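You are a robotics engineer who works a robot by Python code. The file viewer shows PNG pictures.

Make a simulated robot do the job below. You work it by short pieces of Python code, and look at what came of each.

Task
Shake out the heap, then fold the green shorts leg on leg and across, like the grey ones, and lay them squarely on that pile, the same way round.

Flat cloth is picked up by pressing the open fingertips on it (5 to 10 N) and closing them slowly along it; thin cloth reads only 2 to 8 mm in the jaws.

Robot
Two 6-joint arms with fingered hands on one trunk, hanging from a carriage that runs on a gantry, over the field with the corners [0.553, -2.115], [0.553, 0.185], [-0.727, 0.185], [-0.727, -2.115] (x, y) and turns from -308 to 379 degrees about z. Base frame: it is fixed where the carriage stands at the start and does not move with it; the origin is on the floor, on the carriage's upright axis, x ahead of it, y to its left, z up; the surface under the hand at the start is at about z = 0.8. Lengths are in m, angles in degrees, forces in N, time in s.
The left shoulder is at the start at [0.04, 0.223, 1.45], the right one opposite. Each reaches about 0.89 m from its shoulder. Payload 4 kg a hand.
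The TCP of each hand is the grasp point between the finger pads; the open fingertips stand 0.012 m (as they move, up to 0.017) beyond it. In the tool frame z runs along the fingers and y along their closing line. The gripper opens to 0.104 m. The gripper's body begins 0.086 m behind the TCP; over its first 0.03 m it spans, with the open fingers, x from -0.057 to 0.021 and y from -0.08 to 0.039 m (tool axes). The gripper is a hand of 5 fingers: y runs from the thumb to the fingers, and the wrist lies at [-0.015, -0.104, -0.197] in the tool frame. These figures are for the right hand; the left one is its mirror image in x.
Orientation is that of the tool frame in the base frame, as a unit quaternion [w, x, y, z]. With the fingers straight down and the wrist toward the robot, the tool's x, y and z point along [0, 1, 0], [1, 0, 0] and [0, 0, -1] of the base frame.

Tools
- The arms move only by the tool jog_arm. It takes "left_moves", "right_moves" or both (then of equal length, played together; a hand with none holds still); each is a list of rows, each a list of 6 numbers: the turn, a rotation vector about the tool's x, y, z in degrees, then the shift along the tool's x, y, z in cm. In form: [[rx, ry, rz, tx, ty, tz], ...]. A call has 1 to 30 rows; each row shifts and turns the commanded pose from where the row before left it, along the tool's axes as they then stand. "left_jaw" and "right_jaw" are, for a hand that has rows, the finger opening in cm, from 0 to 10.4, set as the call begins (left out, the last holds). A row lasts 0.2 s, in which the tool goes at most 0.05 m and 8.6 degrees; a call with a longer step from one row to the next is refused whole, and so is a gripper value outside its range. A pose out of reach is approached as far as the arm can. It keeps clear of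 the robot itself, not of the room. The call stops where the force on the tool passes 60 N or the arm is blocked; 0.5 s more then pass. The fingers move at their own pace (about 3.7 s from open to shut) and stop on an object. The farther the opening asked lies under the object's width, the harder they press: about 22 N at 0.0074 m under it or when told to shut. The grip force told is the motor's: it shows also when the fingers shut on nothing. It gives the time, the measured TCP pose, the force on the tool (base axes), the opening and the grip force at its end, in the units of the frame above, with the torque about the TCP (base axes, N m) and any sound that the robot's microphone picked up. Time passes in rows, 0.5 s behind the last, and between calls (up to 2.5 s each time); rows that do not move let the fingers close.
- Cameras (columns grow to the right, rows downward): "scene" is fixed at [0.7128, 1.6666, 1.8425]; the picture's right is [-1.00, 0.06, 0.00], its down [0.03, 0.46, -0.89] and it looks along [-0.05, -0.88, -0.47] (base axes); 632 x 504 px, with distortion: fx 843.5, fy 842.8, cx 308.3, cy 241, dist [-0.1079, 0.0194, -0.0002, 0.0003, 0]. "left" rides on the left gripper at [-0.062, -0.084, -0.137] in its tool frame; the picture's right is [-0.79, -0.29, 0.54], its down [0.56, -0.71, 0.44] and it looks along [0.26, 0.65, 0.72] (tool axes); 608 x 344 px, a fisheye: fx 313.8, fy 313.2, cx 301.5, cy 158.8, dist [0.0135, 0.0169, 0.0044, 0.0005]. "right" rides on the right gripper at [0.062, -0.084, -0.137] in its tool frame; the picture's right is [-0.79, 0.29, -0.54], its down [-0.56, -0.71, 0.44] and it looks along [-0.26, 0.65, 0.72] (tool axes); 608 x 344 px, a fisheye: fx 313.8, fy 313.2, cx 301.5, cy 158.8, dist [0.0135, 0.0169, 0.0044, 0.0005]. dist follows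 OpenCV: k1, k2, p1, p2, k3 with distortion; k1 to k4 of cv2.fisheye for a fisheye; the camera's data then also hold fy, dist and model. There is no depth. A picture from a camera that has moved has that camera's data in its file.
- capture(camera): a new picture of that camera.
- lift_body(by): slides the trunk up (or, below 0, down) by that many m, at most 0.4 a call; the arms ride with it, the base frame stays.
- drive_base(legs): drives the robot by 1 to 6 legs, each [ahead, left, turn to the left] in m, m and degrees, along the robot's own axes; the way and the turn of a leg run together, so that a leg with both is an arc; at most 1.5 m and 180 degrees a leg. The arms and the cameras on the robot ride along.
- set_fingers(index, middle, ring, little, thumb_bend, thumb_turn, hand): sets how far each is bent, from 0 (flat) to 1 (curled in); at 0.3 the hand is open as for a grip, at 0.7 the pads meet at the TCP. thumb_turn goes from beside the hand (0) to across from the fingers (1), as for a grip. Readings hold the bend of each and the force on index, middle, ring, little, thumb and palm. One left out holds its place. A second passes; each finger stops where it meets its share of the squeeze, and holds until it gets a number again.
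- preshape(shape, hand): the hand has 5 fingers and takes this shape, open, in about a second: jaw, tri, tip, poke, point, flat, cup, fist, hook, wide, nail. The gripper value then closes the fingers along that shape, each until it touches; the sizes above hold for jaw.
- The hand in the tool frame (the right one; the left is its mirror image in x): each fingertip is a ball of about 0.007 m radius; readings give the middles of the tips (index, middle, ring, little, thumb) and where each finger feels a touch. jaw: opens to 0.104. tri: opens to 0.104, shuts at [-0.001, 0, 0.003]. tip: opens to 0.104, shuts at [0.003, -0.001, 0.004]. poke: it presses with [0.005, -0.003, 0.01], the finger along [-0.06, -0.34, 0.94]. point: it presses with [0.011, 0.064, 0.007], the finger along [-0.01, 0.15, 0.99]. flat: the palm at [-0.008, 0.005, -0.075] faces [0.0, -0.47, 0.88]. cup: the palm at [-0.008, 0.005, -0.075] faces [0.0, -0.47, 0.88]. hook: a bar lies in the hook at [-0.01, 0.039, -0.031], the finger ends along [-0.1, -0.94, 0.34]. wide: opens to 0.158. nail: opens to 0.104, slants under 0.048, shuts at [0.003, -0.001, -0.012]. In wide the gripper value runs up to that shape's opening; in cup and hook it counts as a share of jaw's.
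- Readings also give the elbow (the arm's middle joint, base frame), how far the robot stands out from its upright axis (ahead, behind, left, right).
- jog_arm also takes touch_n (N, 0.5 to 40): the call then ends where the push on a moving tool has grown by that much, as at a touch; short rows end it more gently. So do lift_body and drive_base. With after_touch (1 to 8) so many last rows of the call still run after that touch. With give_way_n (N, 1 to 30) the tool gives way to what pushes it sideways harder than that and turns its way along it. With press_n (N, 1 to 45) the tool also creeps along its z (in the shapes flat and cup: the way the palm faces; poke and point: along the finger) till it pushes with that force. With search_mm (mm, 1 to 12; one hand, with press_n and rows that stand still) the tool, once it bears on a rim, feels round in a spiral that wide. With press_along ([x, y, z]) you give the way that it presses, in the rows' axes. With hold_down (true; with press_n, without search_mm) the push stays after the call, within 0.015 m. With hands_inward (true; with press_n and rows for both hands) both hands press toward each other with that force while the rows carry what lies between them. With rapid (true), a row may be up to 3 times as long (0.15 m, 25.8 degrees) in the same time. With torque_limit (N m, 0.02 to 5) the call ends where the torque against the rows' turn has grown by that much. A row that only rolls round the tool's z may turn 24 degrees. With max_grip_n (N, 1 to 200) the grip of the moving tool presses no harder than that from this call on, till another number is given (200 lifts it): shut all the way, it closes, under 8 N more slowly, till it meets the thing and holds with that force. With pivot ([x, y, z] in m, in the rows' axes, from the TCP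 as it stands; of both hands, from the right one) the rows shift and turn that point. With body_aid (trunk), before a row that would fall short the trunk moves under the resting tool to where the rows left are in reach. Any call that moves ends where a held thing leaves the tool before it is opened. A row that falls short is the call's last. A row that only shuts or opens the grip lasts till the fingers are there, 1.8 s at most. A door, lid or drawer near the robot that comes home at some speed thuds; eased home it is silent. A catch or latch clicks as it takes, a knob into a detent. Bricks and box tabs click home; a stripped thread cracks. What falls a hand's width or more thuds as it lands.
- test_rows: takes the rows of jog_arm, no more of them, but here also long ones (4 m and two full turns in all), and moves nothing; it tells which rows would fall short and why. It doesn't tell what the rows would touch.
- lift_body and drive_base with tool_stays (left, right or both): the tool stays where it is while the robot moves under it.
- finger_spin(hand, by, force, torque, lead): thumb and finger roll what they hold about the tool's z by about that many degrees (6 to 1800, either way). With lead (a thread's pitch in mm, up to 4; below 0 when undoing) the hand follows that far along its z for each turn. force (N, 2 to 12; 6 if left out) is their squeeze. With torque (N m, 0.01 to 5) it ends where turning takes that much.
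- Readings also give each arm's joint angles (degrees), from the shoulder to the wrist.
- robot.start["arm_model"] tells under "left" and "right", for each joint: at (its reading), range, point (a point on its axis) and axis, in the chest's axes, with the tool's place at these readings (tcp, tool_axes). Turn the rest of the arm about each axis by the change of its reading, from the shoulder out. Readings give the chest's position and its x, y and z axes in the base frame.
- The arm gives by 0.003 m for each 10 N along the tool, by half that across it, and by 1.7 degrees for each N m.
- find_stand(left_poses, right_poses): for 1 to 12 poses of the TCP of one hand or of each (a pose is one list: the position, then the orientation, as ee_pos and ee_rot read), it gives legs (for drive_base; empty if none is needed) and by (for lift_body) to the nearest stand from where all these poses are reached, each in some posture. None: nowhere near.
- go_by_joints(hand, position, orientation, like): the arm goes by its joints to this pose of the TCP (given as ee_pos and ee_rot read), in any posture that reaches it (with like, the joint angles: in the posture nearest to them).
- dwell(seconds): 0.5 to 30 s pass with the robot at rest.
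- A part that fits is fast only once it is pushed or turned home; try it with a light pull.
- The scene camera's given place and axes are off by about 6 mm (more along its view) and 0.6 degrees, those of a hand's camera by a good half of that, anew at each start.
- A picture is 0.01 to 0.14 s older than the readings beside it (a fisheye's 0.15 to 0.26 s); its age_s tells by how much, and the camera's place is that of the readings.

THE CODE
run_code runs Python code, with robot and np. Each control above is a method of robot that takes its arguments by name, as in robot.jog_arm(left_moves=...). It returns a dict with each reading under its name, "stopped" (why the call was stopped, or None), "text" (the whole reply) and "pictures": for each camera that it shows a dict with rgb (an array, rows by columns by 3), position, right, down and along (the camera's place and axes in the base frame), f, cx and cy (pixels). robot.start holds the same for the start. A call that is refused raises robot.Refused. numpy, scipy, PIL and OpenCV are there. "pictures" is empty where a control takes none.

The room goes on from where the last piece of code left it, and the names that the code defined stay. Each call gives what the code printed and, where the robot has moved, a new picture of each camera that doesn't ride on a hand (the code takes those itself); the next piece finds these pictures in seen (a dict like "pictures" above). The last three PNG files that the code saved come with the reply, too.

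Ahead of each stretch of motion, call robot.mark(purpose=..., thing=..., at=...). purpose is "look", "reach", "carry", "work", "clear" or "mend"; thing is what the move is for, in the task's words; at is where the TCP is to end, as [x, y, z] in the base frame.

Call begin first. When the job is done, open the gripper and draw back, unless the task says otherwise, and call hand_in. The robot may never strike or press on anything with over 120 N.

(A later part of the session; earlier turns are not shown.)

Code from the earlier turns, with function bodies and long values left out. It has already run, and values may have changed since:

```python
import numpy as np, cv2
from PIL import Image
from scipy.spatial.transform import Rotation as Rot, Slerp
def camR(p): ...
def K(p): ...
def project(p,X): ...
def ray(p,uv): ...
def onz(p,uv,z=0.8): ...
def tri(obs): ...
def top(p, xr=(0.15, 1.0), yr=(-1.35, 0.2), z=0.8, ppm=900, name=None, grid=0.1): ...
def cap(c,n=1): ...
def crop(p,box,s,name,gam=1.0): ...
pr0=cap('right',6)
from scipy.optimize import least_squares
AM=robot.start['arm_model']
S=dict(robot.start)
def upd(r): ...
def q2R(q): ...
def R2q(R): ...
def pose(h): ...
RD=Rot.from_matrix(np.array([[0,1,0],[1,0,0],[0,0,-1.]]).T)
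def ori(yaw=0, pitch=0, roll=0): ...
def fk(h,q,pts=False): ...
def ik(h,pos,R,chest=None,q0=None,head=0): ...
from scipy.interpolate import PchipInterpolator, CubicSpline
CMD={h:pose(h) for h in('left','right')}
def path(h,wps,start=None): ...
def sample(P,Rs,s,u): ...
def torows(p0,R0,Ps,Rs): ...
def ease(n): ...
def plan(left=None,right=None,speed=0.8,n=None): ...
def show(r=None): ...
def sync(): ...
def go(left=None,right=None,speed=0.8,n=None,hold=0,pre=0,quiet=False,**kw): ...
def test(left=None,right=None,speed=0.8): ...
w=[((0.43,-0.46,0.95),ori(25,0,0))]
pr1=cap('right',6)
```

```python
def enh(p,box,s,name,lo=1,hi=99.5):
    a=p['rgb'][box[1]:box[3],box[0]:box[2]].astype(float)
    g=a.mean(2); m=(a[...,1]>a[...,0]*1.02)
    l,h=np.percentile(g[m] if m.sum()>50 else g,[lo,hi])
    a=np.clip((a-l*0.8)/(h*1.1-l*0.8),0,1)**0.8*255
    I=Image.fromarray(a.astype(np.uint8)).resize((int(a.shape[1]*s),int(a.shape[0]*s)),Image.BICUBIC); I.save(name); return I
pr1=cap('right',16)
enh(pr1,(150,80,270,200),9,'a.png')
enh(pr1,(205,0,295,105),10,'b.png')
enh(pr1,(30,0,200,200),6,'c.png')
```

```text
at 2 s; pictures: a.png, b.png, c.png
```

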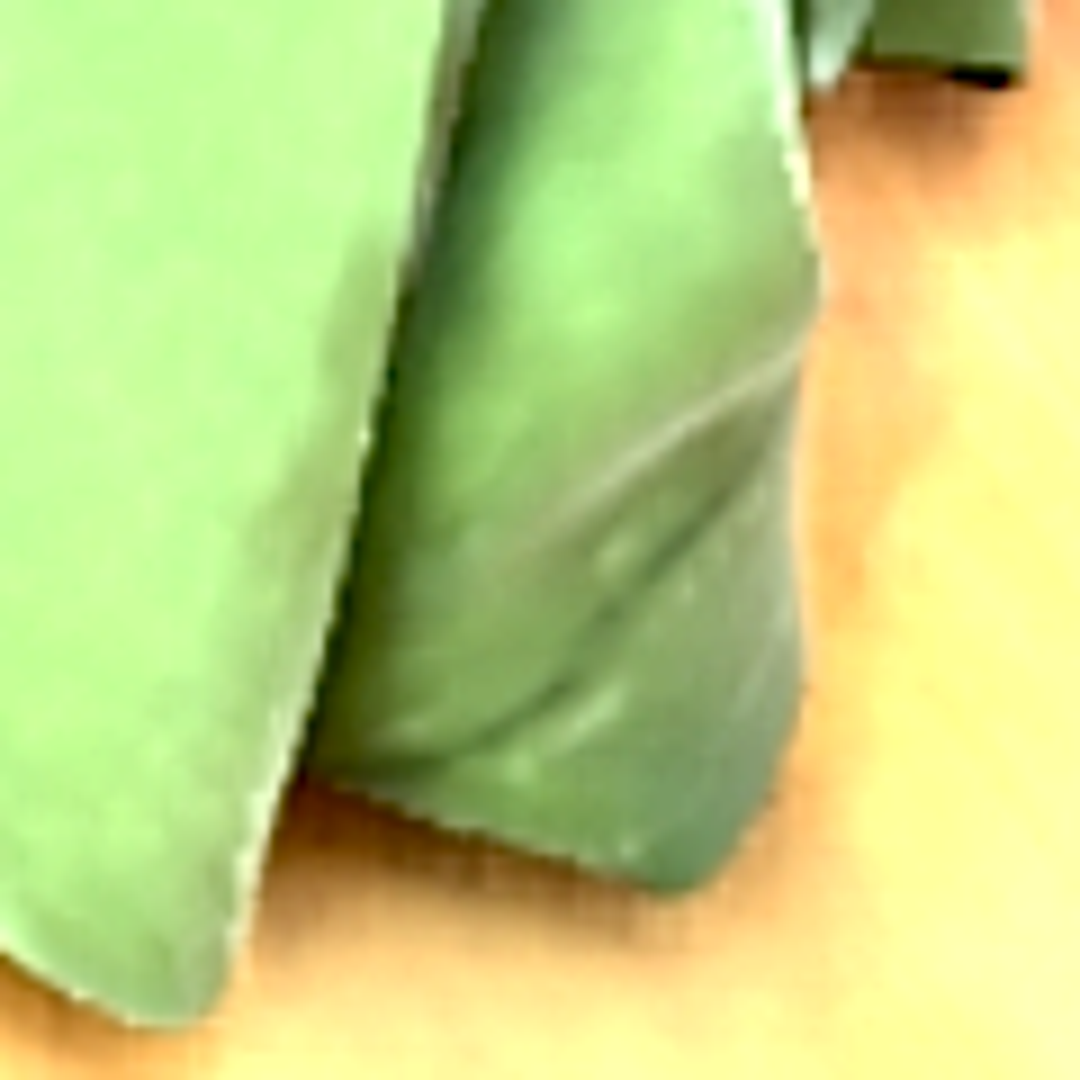

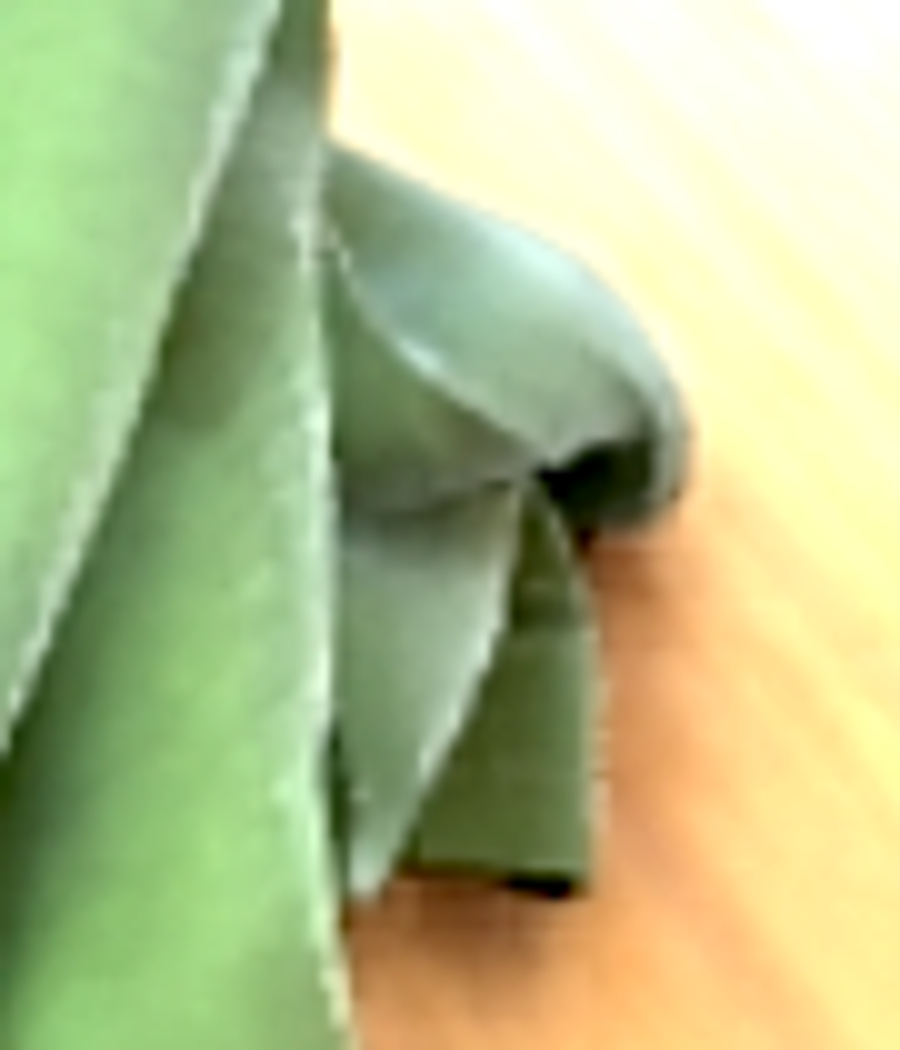

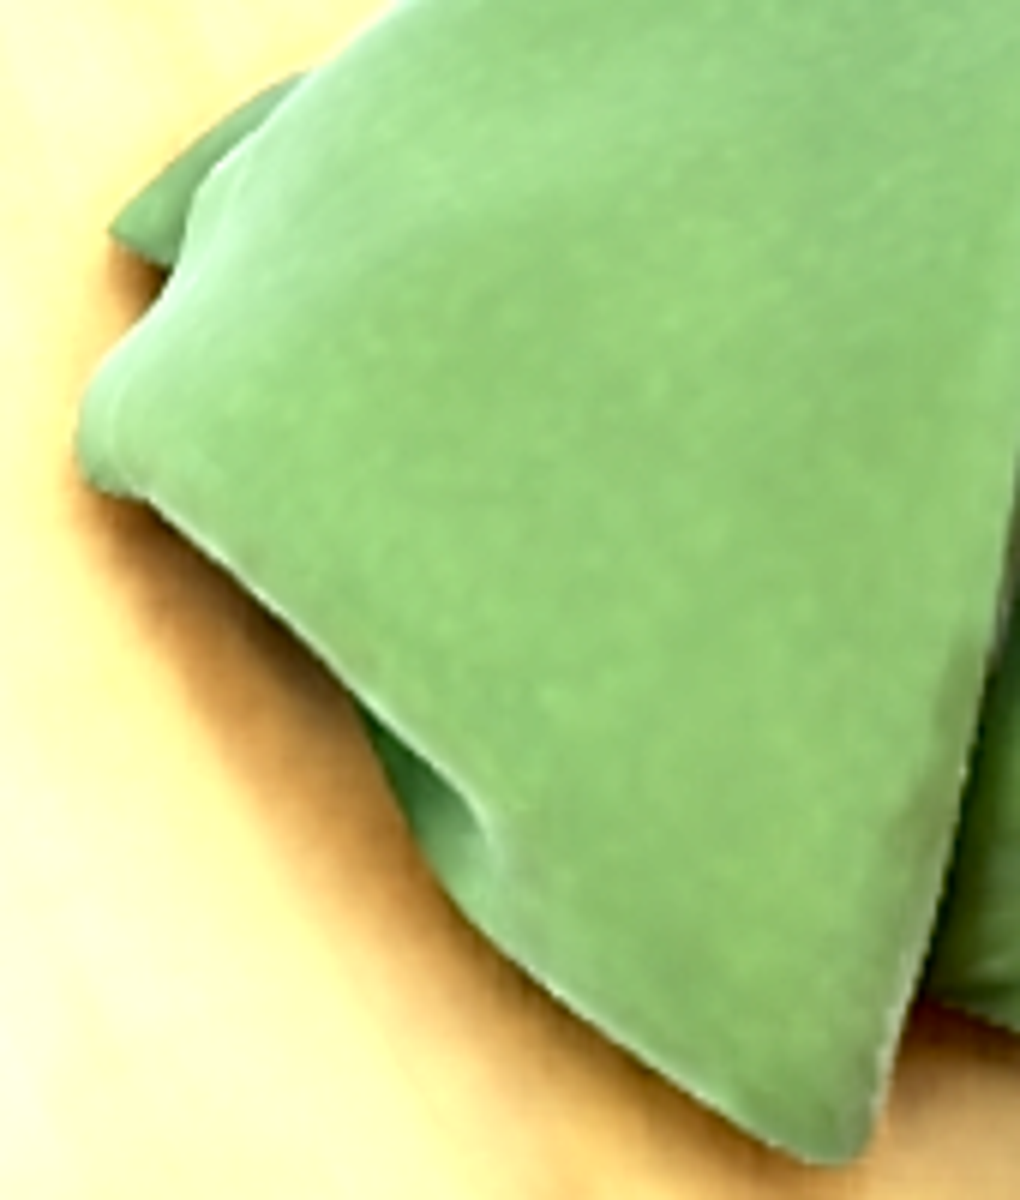

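```python
print(onz(pr0,[(235.8,77.5)],0.805),onz(pr1,[(264,88),(264.5,61),(246,86.5)],0.805))
print(tri([(pr0,(235.8,77.5)),(pr1,(264,88))]))
print(ik('right',(0.645,-0.305,0.81),ori(50),[0.16,0,1.45]))
robot.mark(purpose='reach',thing='green shorts, waistband corner',at=[0.648,-0.305,0.885])
r=upd(robot.drive_base(legs=[[0.16,0,0]],tool_stays='left')); sync(); show(r)
go(right=[((0.648,-0.305,0.885),ori(50,0,0))],right_jaw=4.6)
pr2=cap('right',8)
crop(pr2,(50,0,450,344),3,'a.png',0.8)
top(pr2,(0.5,0.78),(-0.42,-0.14),z=0.805,ppm=3600,name='b.png',grid=0.02)
```

```text
[[ 0.63769909 -0.3210082   0.805     ]] [[ 0.63991354 -0.32052293  0.805     ]
 [ 0.67088473 -0.28439829  0.805     ]
 [ 0.61740443 -0.31079613  0.805     ]]
(array([ 0.63859079, -0.32091888,  0.80521364]), [array([ 0.2, -0.4]), array([-0.5,  0.4])])
(array([ 13.,  14.,   0.,  64.,  49., -61., -69.]), 0.0)
t 6.9 stopped stopped in leg 1: the robot was blocked (the scanner: something stands in the base's way); the commanded pose is now the measured one base [0.1033, -0.0006, 0.2] chest [0.1057, 0.0001, 1.45]
  left [0.5874 0.426  1.0283] yaw,pitch,roll [ 0.2 -0.2  0. ] F [0.1, 0.2, -0.1] open 0.1037 grip 0.0 [0.0, 0.0, 0.0, 0.1, 0.0, 0.0] q [-0.9, 34.4, 0.0, 108.6, 28.7, -68.1, 11.2]
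  right [ 0.587  -0.4486  0.9197] yaw,pitch,roll [25.1 -0.2 -0.1] F [-0.2, -0.1, -0.2] open 0.0788 grip 0.0 [0.0, 0.0, 0.1, 0.1, 0.0, 0.1] q [3.6, 34.0, 0.0, 84.8, 53.3, -57.3, -33.7]
5 rows
t 8.3 stopped None base [0.1033, -0.0006, 0.2] chest [0.1057, 0.0001, 1.45]
  left [0.5876 0.426  1.0285] yaw,pitch,roll [0.2 0.  0.2] F [0.1, 0.3, 0.0] open 0.1037 grip 0.0 [0.1, 0.1, 0.1, 0.0, 0.0, 0.0] q [-0.9, 34.3, 0.0, 108.6, 28.6, -68.1, 11.2]
  right [ 0.6482 -0.3047  0.8852] yaw,pitch,roll [50.  -0.2 -0.1] F [0.2, -0.3, 0.0] open 0.0446 grip 0.0 [0.0, 0.0, 0.1, 0.1, 0.0, 0.0] q [20.3, 14.2, 0.0, 68.6, 44.9, -69.4, -61.1]
at 8 s; pictures: scene, a.png, b.png
```

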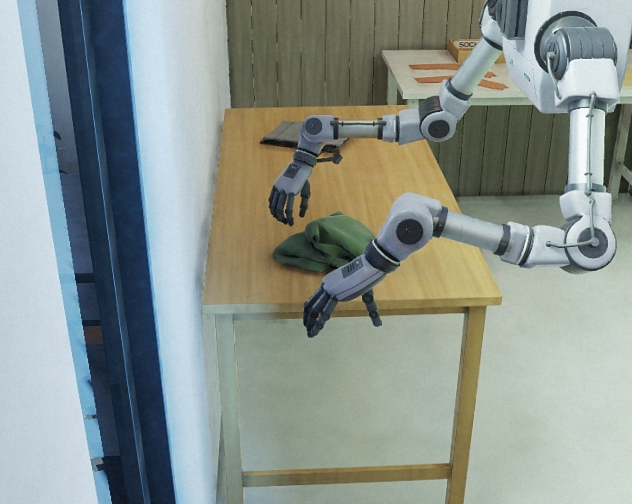

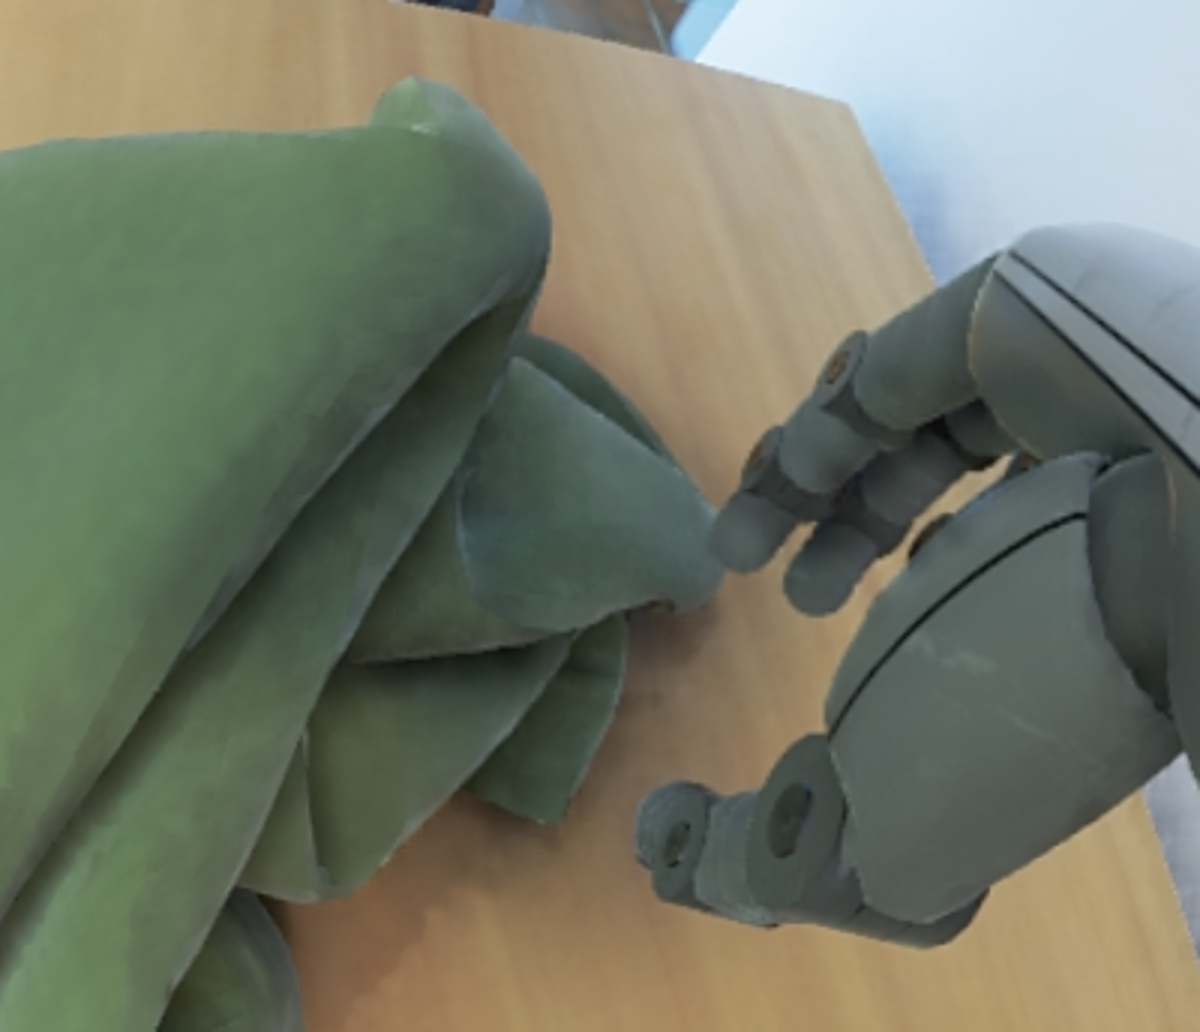

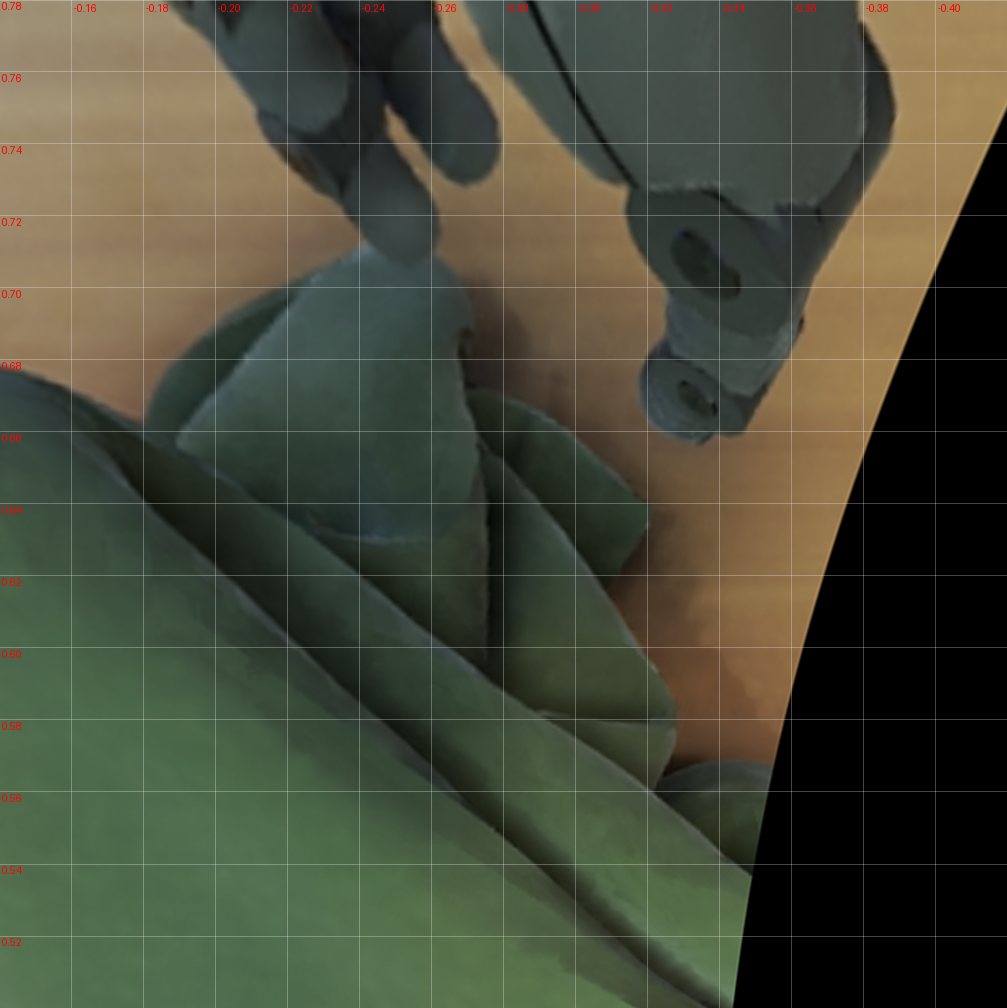

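```python
enh(pr2,(140,170,300,320),7,'a.png')
for nm,o in dict(corner=[(pr0,(235.8,77.5)),(pr1,(263.6,88)),(pr2,(236,274))],
   tip=[(pr1,(241.5,88.5)),(pr2,(157,297))],
   junc=[(pr1,(257.5,48)),(pr2,(241.7,211.7))],
   bandseam=[(pr1,(264,61)),(pr2,(257,224))],
   bump=[(pr1,(273,45)),(pr2,(290,188))]).items():
    X,e=tri(o); print(nm,np.round(X,4),e)
print(ik('right',(0.645,-0.305,0.81),ori(50)))
for ps in ([[0.80,-0.4,0.85]+R2q(ori(0))],[[0.68,-0.76,0.82]+R2q(ori(-90))]):
    print(robot.find_stand(left_poses=ps)['text'])
print(robot.find_stand(left_poses=[[0.68,-0.76,0.82]+R2q(ori(-90))],right_poses=[[0.25,-0.64,0.82]+R2q(ori(-90))])['text'])
print(robot.find_stand(left_poses=[[0.25,-0.26,0.82]+R2q(ori(90))],right_poses=[[0.68,-0.14,0.82]+R2q(ori(90))])['text'])
```

```text
corner [ 0.6386 -0.3209  0.8051] [array([ 0.2, -0.4]), array([-0.2,  0.5]), array([-0.4, -0.3])]
tip [ 0.574 -0.328  0.843] [array([-1.4, -0.8]), array([1.9, 2.1])]
junc [ 0.6415 -0.2818  0.8342] [array([0.2, 0.1]), array([-0.3, -0.4])]
bandseam [ 0.6641 -0.2873  0.8102] [array([-0.,  0.]), array([-0. , -0.1])]
bump [ 0.7142 -0.2574  0.7983] [array([-0.7, -0.3]), array([0.8, 0.8])]
(array([ 28.,  12.,   0.,  44.,  49., -58., -76.]), 0.0)
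legs: [[-0.075, -0.225, 0.0], [0.0, 0.0, -60.0]]
by: -0.3
legs: [[-0.075, -0.45, 0.0], [0.0, 0.0, -60.0]]
by: -0.4
legs: None
by: None
legs: None
by: None
at 8 s; pictures: scene, a.png
```

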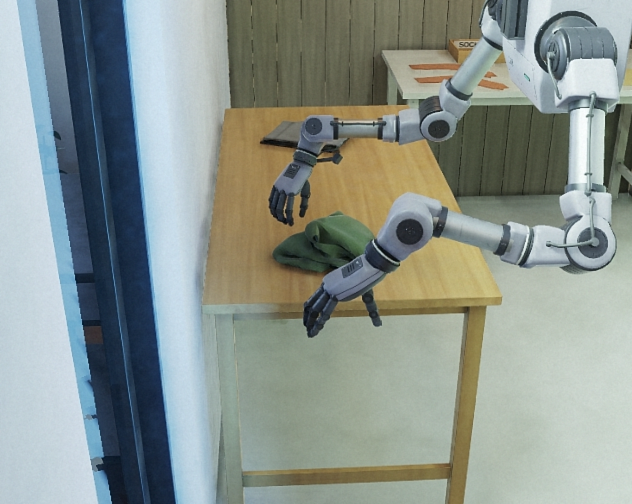

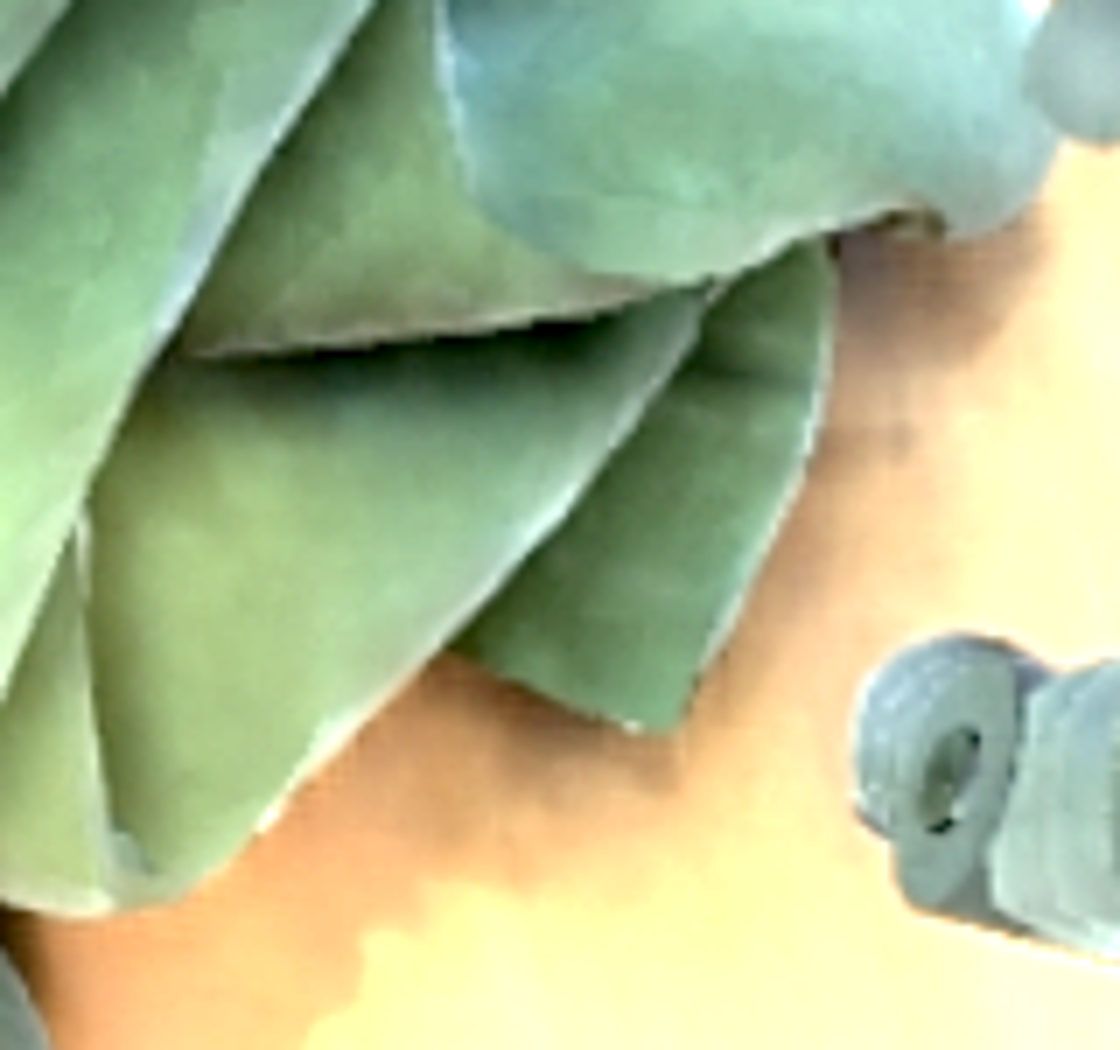

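```python
print(S['right_fingertips'])
A0=np.array([0.6386,-0.3209]); dA=np.array([0.6,0.8]); nA=np.array([-0.8,0.6])
def AP(a,i,z): return np.r_[A0+a*dA+i*nA,z]
R=ori(42)
robot.mark(purpose='reach',thing='green shorts, waistband corner',at=list(AP(0.019,0.014,0.816)))
go(right=[(AP(0.006,-0.002,0.862),R),(AP(0.007,0.0,0.835),R),(AP(0.019,0.014,0.828),R)],speed=0.4,right_jaw=3.8)
go(right=[(AP(0.019,0.014,0.800),R)],n=7,touch_n=3)
print(S['right_fingertips'])
pr3=cap('right',4)
crop(pr3,(150,100,420,344),4,'a.png',0.6)
```

```text
[[0.0078, 0.0293, 0.0035], [-0.0099, 0.0295, 0.0038], [-0.0291, 0.0298, 0.0002], [-0.0508, 0.0311, -0.0121], [-0.0001, -0.0279, 0.003]]
6 rows
t 9.9 stopped None base [0.1033, -0.0006, 0.2] chest [0.1057, -0.0, 1.45]
  left [0.5875 0.4259 1.0283] yaw,pitch,roll [ 0.2 -0.   0. ] F [0.0, 0.1, -0.4] open 0.1037 grip 0.0 [0.1, 0.0, 0.0, 0.1, 0.1, 0.1] q [-0.9, 34.4, 0.0, 108.6, 28.7, -68.1, 11.2]
  right [ 0.6388 -0.2974  0.828 ] yaw,pitch,roll [42.  -0.1 -0. ] F [0.2, -0.4, 0.6] open 0.0367 grip 0.0 [0.0, 0.0, 0.0, 0.0, 0.1, 0.0] q [19.1, 11.5, 0.0, 60.2, 42.8, -57.4, -59.6]
right off by [ 0.0009 -0.0005  0.0152] 0.1
7 rows
t 11.4 stopped stopped in row 5 (right hand): the force on the tool changed by as much as was asked; the commanded pose now lies on the row's line, as far along as the tool got base [0.1033, -0.0006, 0.2] chest [0.1058, -0.0, 1.4499]
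  left [0.5877 0.4259 1.0283] yaw,pitch,roll [ 0.2 -0.   0. ] F [0.1, 0.0, 0.0] open 0.1037 grip 0.0 [0.1, 0.0, 0.0, 0.0, 0.0, 0.0] q [-0.9, 34.4, 0.0, 108.6, 28.7, -68.1, 11.2]
  right [ 0.6397 -0.2978  0.8152] yaw,pitch,roll [42.  -0.   0.1] F [-0.1, -0.7, 2.3] open 0.0378 grip 0.1 [0.0, 0.1, 0.0, 0.1, 0.0, 0.0] q [20.6, 11.3, 0.0, 55.6, 44.1, -55.2, -62.3]
[[0.0076, 0.0261, 0.0043], [-0.0098, 0.0258, 0.0043], [-0.0276, 0.0269, 0.0001], [-0.0486, 0.0267, -0.013], [-0.0001, -0.0284, 0.0033]]
at 12 s; pictures: scene, a.png
```

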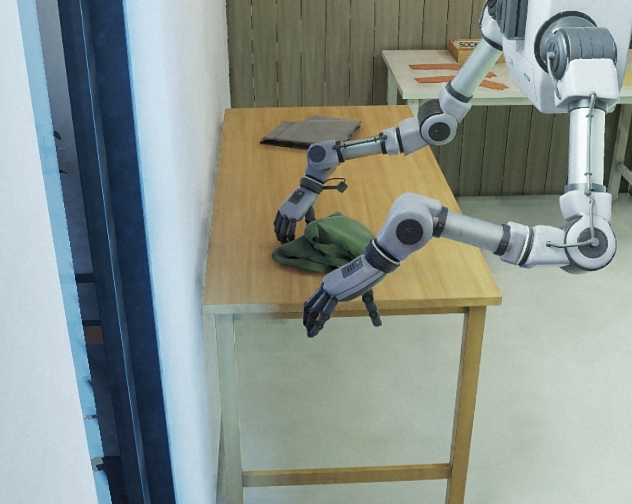

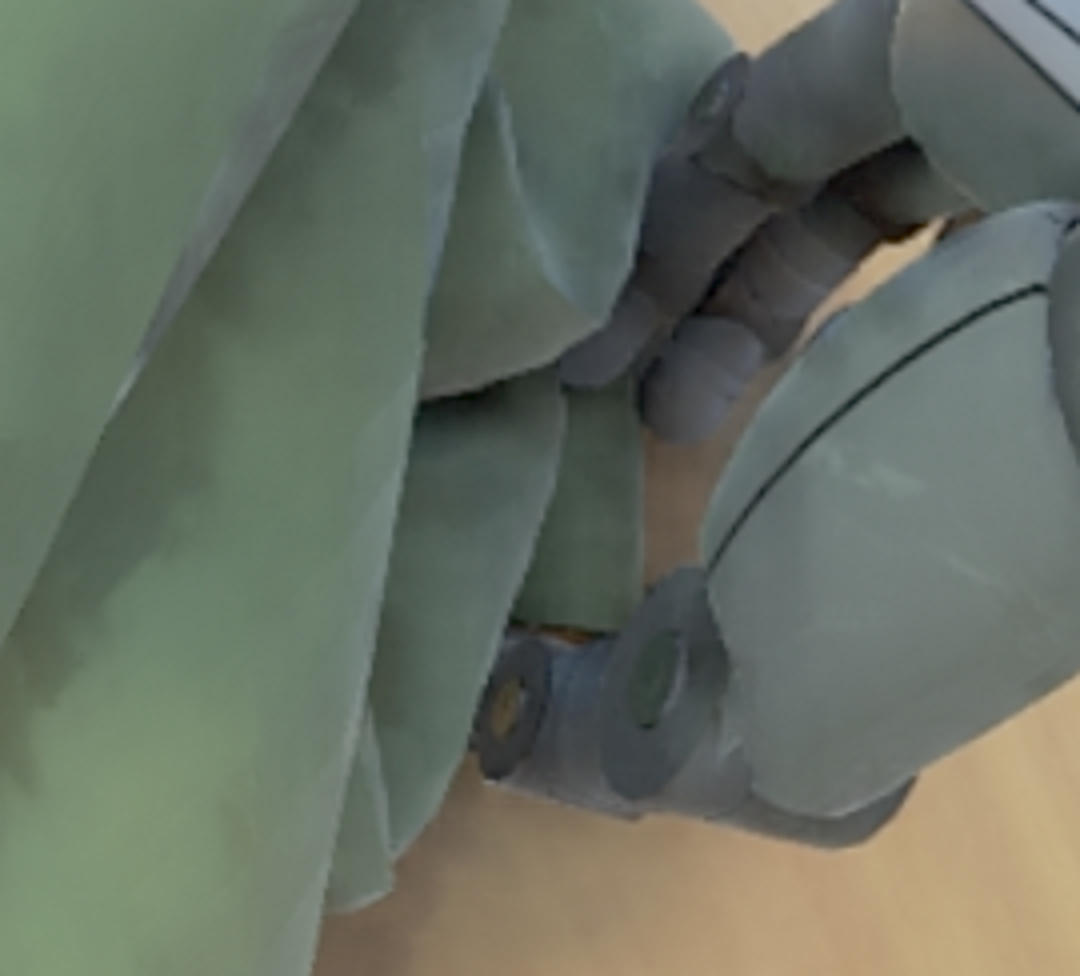

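```python
Z=[0.]*6
r=upd(robot.jog_arm(right_moves=[Z]*4,right_jaw=0,press_n=6)); sync(); show(r); print(r['text'])
pr4=cap('right',4)
crop(pr4,(150,100,420,344),4,'a.png',0.6)
```

```text
t 14.2 stopped None base [0.1033, -0.0006, 0.2] chest [0.106, -0.0, 1.45]
  left [0.588  0.4259 1.0285] yaw,pitch,roll [ 0.2 -0.   0. ] F [0.0, 0.1, -0.1] open 0.1037 grip 0.1 [0.0, 0.1, 0.0, 0.0, 0.0, 0.1] q [-0.9, 34.4, 0.0, 108.6, 28.7, -68.1, 11.2]
  right [ 0.6406 -0.297   0.8145] yaw,pitch,roll [42.   0.1  0. ] F [0.8, 0.3, 6.3] open 0.0 grip 21.7 [0.0, 0.0, 0.0, 0.1, 0.1, 0.0] q [20.8, 11.2, 0.0, 55.3, 44.1, -54.9, -62.6]
time: 14.2
left_ee_pos: [0.588, 0.4259, 1.0285]
left_ee_rot: [0.0, 0.706, 0.708, 0.0]
left_force: [0.0, 0.1, -0.1]
left_mean force: [0.04, 0.03, -0.05]
left_wrist_torque: [-0.02, -0.01, -0.01]
left_opening: 0.1037
left_finger_force: 0.1
left_shape: jaw
left_bend: [0.3, 0.3, 0.3, 0.3, 0.3, 0.98]
left_finger forces: [0.0, 0.1, 0.0, 0.0, 0.0, 0.1]
left_fingertips: [[-0.0115, 0.0579, 0.0027], [0.0107, 0.0592, 0.0046], [0.0314, 0.0582, 0.0004], [0.0554, 0.0547, -0.0181], [0.0003, -0.0595, 0.0019]]
left_joint angles: [-0.9, 34.4, 0.0, 108.6, 28.7, -68.1, 11.2]
left_elbow: [0.17, 0.418, 1.166]
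right_ee_pos: [0.6406, -0.297, 0.8145]
right_ee_rot: [0.0, 0.407, 0.914, 0.001]
right_force: [0.8, 0.3, 6.3]
right_mean force: [0.83, 0.36, 5.95]
right_wrist_torque: [0.0, 0.01, 0.02]
right_opening: 0.0
right_finger_force: 21.7
right_shape: jaw
right_bend: [0.68, 0.69, 0.72, 0.72, 0.7, 1.0]
right_finger forces: [0.0, 0.0, 0.0, 0.1, 0.1, 0.0]
right_fingertips: [[0.0057, 0.0073, 0.0048], [-0.01, 0.0069, 0.0049], [-0.0263, -0.0008, -0.0001], [-0.0432, 0.0003, -0.0133], [-0.001, -0.0045, 0.0038]]
right_joint angles: [20.8, 11.2, 0.0, 55.3, 44.1, -54.9, -62.6]
right_elbow: [0.295, -0.289, 1.145]
right joints allow a turn about the tool's z of: [130.0, -20.0]
trunk travel left (down, up): [-0.623, 0.177]
robot x, y, heading: [0.1033, -0.0006, 0.2]
stands out: [0.59, 0.09, 0.49, 0.44]
chest position: [0.106, -0.0, 1.45]
chest axes: [[1.0, 0.0032, 0.0005], [-0.0032, 1.0, -0.0002], [-0.0005, 0.0002, 1.0]]
stops so far: 1
at 14 s; pictures: scene, a.png
```

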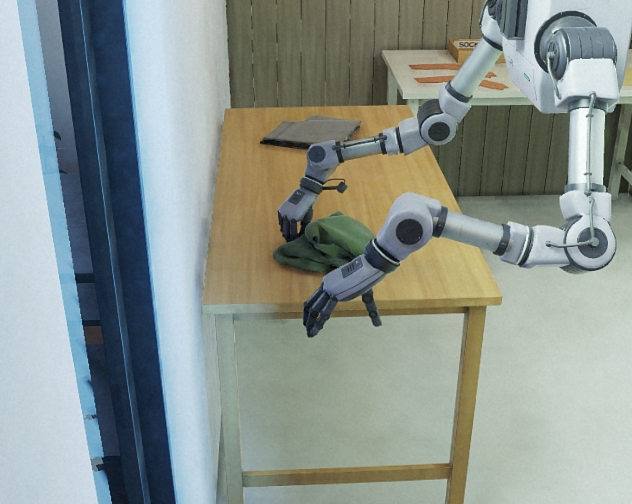

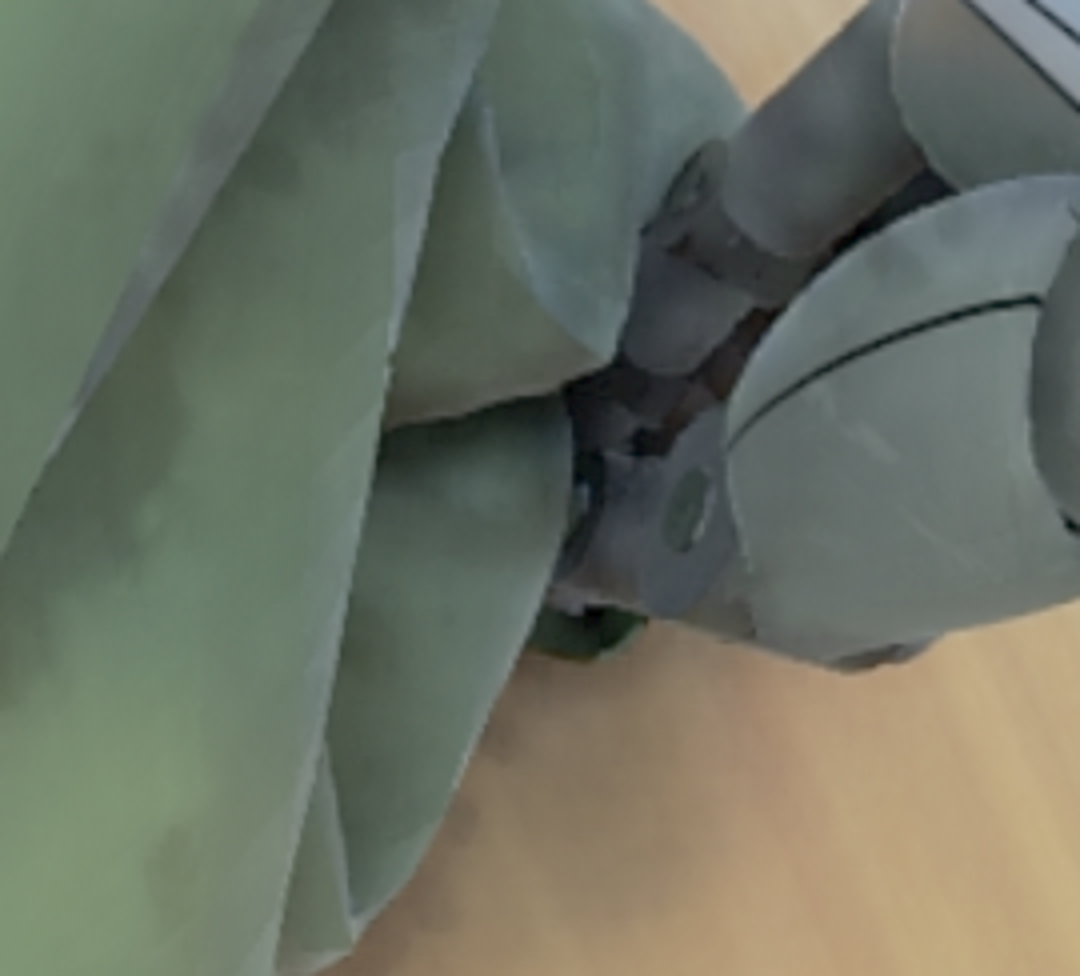

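```python
robot.mark(purpose='work',thing='green shorts, lift out of the heap',at=list(AP(0.012,-0.012,0.865)))
go(right=[(AP(0.017,0.008,0.83),R),(AP(0.012,-0.012,0.865),R)],speed=0.3)
pr5=cap('right',4)
crop(pr5,(100,50,420,344),3.5,'a.png',0.6)
```

```text
5 rows
t 15.6 stopped None base [0.1033, -0.0006, 0.2] chest [0.1057, 0.0002, 1.45]
  left [0.5874 0.4262 1.0285] yaw,pitch,roll [ 0.2 -0.   0. ] F [-0.2, 0.0, 0.1] open 0.1037 grip 0.1 [0.0, 0.1, 0.0, 0.1, 0.0, 0.0] q [-0.9, 34.4, 0.0, 108.6, 28.7, -68.1, 11.2]
  right [ 0.6537 -0.3191  0.8624] yaw,pitch,roll [42.  -0.2  0.2] F [-0.1, 0.5, -0.5] open 0.0 grip 21.7 [0.1, 0.1, 0.0, 0.1, 0.1, 0.0] q [20.7, 14.3, 0.0, 63.4, 43.8, -62.0, -57.2]
at 16 s; pictures: scene, a.png
```

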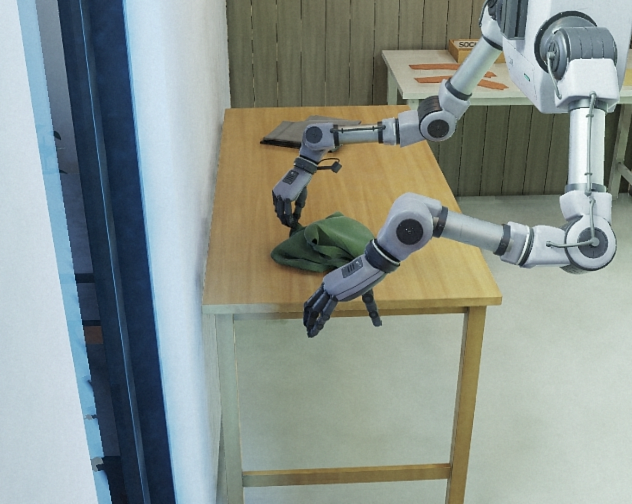

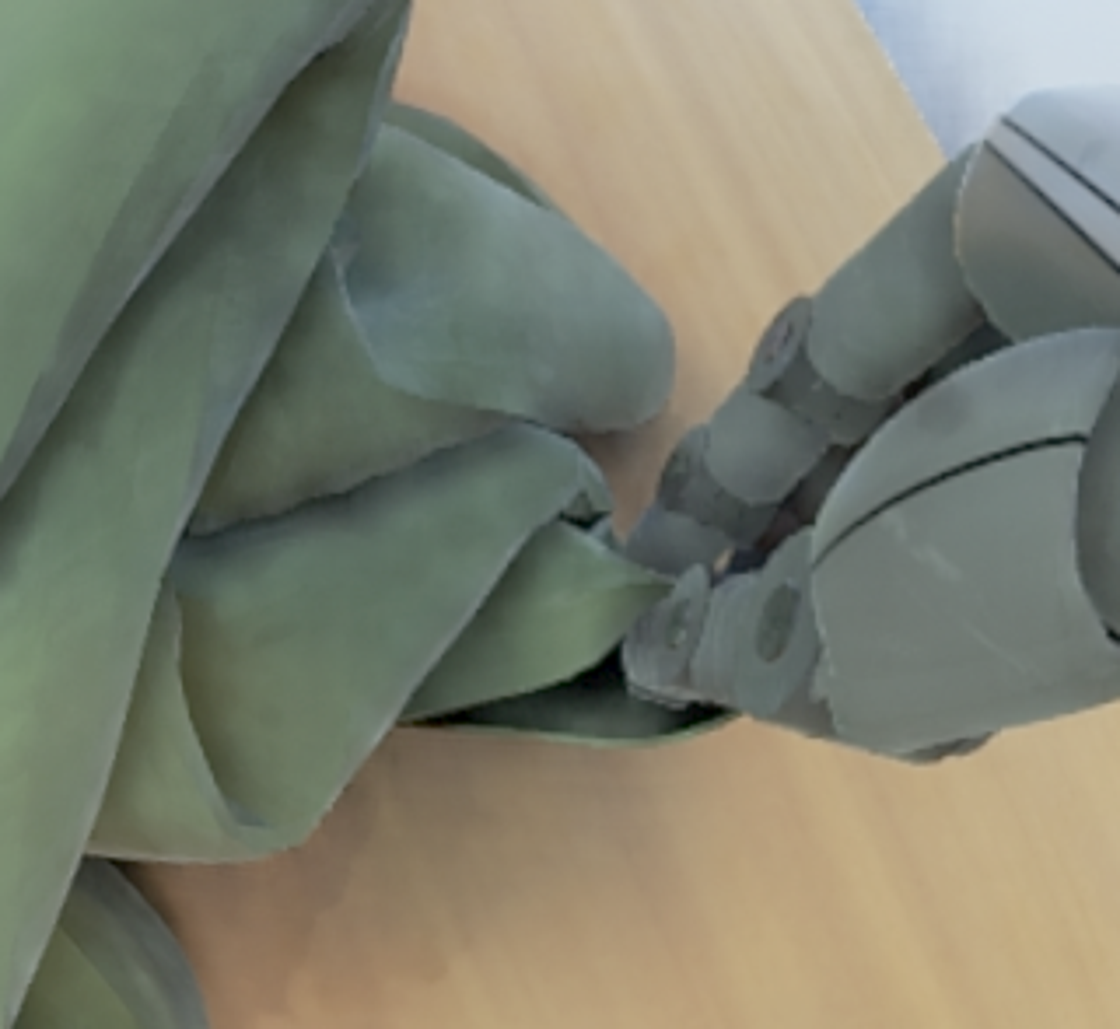

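```python
q0=S['right_joint angles']
for ch,pos,o in [([0.106,0,1.45],(0.62,-0.36,1.1),(42,10,0)),([0.106,0,1.45],(0.60,-0.38,1.33),(42,30,0)),([0.106,0,1.45],(0.60,-0.38,1.33),(42,45,0)),([0.106,0,1.45],(0.60,-0.40,1.36),(30,45,0)),
   ([0.0,-0.3,1.62],(0.60,-0.38,1.50),(42,30,0)),([0.0,-0.3,1.62],(0.60,-0.38,1.50),(42,45,0)),([0.0,-0.35,1.62],(0.58,-0.40,1.52),(50,45,0)),([-0.05,-0.35,1.62],(0.58,-0.40,1.52),(50,45,0)),([0.0,-0.35,1.45],(0.58,-0.40,1.52),(50,60,0))]:
    print(ch,pos,o,ik('right',pos,ori(*o),ch,q0))
q0=S['left_joint angles']
for ch,pos,o in [([0.0,-0.35,1.62],(0.55,-0.36,1.12),(-60,90,0)),([0.0,-0.35,1.62],(0.55,-0.36,1.12),(-30,90,0))]:
    for spin in(-90,0,90):
        R_=ori(*o)*Rot.from_euler('z',spin,degrees=True)
        print(ch,pos,o,spin,np.round(R_.as_matrix()[:,0],2),ik('left',pos,R_,ch,q0))
```

```text
[0.106, 0, 1.45] (0.62, -0.36, 1.1) (42, 10, 0) (array([  9.,  42.,   0., 108.,  68., -70., -29.]), 0.0)
[0.106, 0, 1.45] (0.6, -0.38, 1.33) (42, 30, 0) (array([ -5., 107.,   0., 109., 162., -29., -64.]), 12.3)
[0.106, 0, 1.45] (0.6, -0.38, 1.33) (42, 45, 0) (array([  0.,  92.,   0., 104., 164., -34., -74.]), 27.7)
[0.106, 0, 1.45] (0.6, -0.4, 1.36) (30, 45, 0) (array([ -0., 100.,   0., 106., 164., -23., -65.]), 51.4)
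[0.0, -0.3, 1.62] (0.6, -0.38, 1.5) (42, 30, 0) (array([ 39., -13.,   0., 115.,  26., -96., -22.]), 0.0)
[0.0, -0.3, 1.62] (0.6, -0.38, 1.5) (42, 45, 0) (array([ 30.,  -9.,   0., 120.,  36., -79., -24.]), 0.0)
[0.0, -0.35, 1.62] (0.58, -0.4, 1.52) (50, 45, 0) (array([ 32., -11.,   0., 121.,  41., -85., -24.]), 0.0)
[-0.05, -0.35, 1.62] (0.58, -0.4, 1.52) (50, 45, 0) (array([ 38.,  -8.,   0., 110.,  44., -79., -27.]), 0.0)
[0.0, -0.35, 1.45] (0.58, -0.4, 1.52) (50, 60, 0) (array([ 48.,  -9.,   0., 122.,  45., -80., -11.]), 0.0)
[0.0, -0.35, 1.62] (0.55, -0.36, 1.12) (-60, 90, 0) -90 [ 0.  0. -1.] (array([  5.,  -8.,   0.,  64., 127., -28., -49.]), 0.0)
[0.0, -0.35, 1.62] (0.55, -0.36, 1.12) (-60, 90, 0) 0 [0.87 0.5  0.  ] (array([  30.,   -0.,    0.,   19.,  133.,  -85., -141.]), 50.5)
[0.0, -0.35, 1.62] (0.55, -0.36, 1.12) (-60, 90, 0) 90 [0. 0. 1.] (array([  23.,   -3.,    0.,   63.,   79.,  -89., -172.]), 65.3)
[0.0, -0.35, 1.62] (0.55, -0.36, 1.12) (-30, 90, 0) -90 [-0.  0. -1.] (array([ -4., -23.,   0.,  84.,  92.,   3., -26.]), 50.5)
[0.0, -0.35, 1.62] (0.55, -0.36, 1.12) (-30, 90, 0) 0 [ 0.5   0.87 -0.  ] (array([  25.,   -5.,    0.,   16.,  154.,  -82., -166.]), 30.3)
[0.0, -0.35, 1.62] (0.55, -0.36, 1.12) (-30, 90, 0) 90 [0. 0. 1.] (array([   9.,   -7.,    0.,   79.,   76.,  -64., -172.]), 39.4)
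at 16 s; pictures: none, as the robot has not moved
```

```python
print(ik('right',(0.62,-0.43,1.08),ori(42,10)),ik('right',(0.62,-0.43,1.25),ori(42,10),[0.0,-0.42,1.62]))
robot.mark(purpose='work',thing='green shorts, lift out of the heap',at=[0.58,-0.47,1.52])
go(right=[((0.65,-0.35,0.95),ori(42,3)),((0.62,-0.43,1.08),ori(42,10))],speed=0.55)
s1=cap('scene'); p1=cap('right')
crop(s1,(200,60,520,330),3,'a.png',0.8); crop(p1,(0,0,608,344),2,'b.png',0.7)
```

```text
(array([  9.,  49.,   0.,  97.,  79., -66., -40.]), 0.0) (array([ 29., -23.,   0.,  83.,   7., -75., -37.]), 2.9)
10 rows
t 18.1 stopped None base [0.1033, -0.0006, 0.2] chest [0.1055, 0.0002, 1.45]
  left [0.5872 0.4263 1.0283] yaw,pitch,roll [ 0.2 -0.2  0. ] F [0.0, 0.2, 0.1] open 0.1037 grip 0.1 [0.0, 0.0, 0.0, 0.0, 0.1, 0.0] q [-0.9, 34.4, 0.0, 108.6, 28.7, -68.1, 11.2]
  right [ 0.618  -0.4293  1.0774] yaw,pitch,roll [42.   9.5  0.2] F [0.1, 0.7, -1.5] open 0.0 grip 22.2 [0.1, 0.0, 0.1, 0.0, 0.0, 0.0] q [8.3, 49.6, 0.0, 97.1, 78.9, -65.4, -39.4]
at 18 s; pictures: scene, a.png, b.png
```

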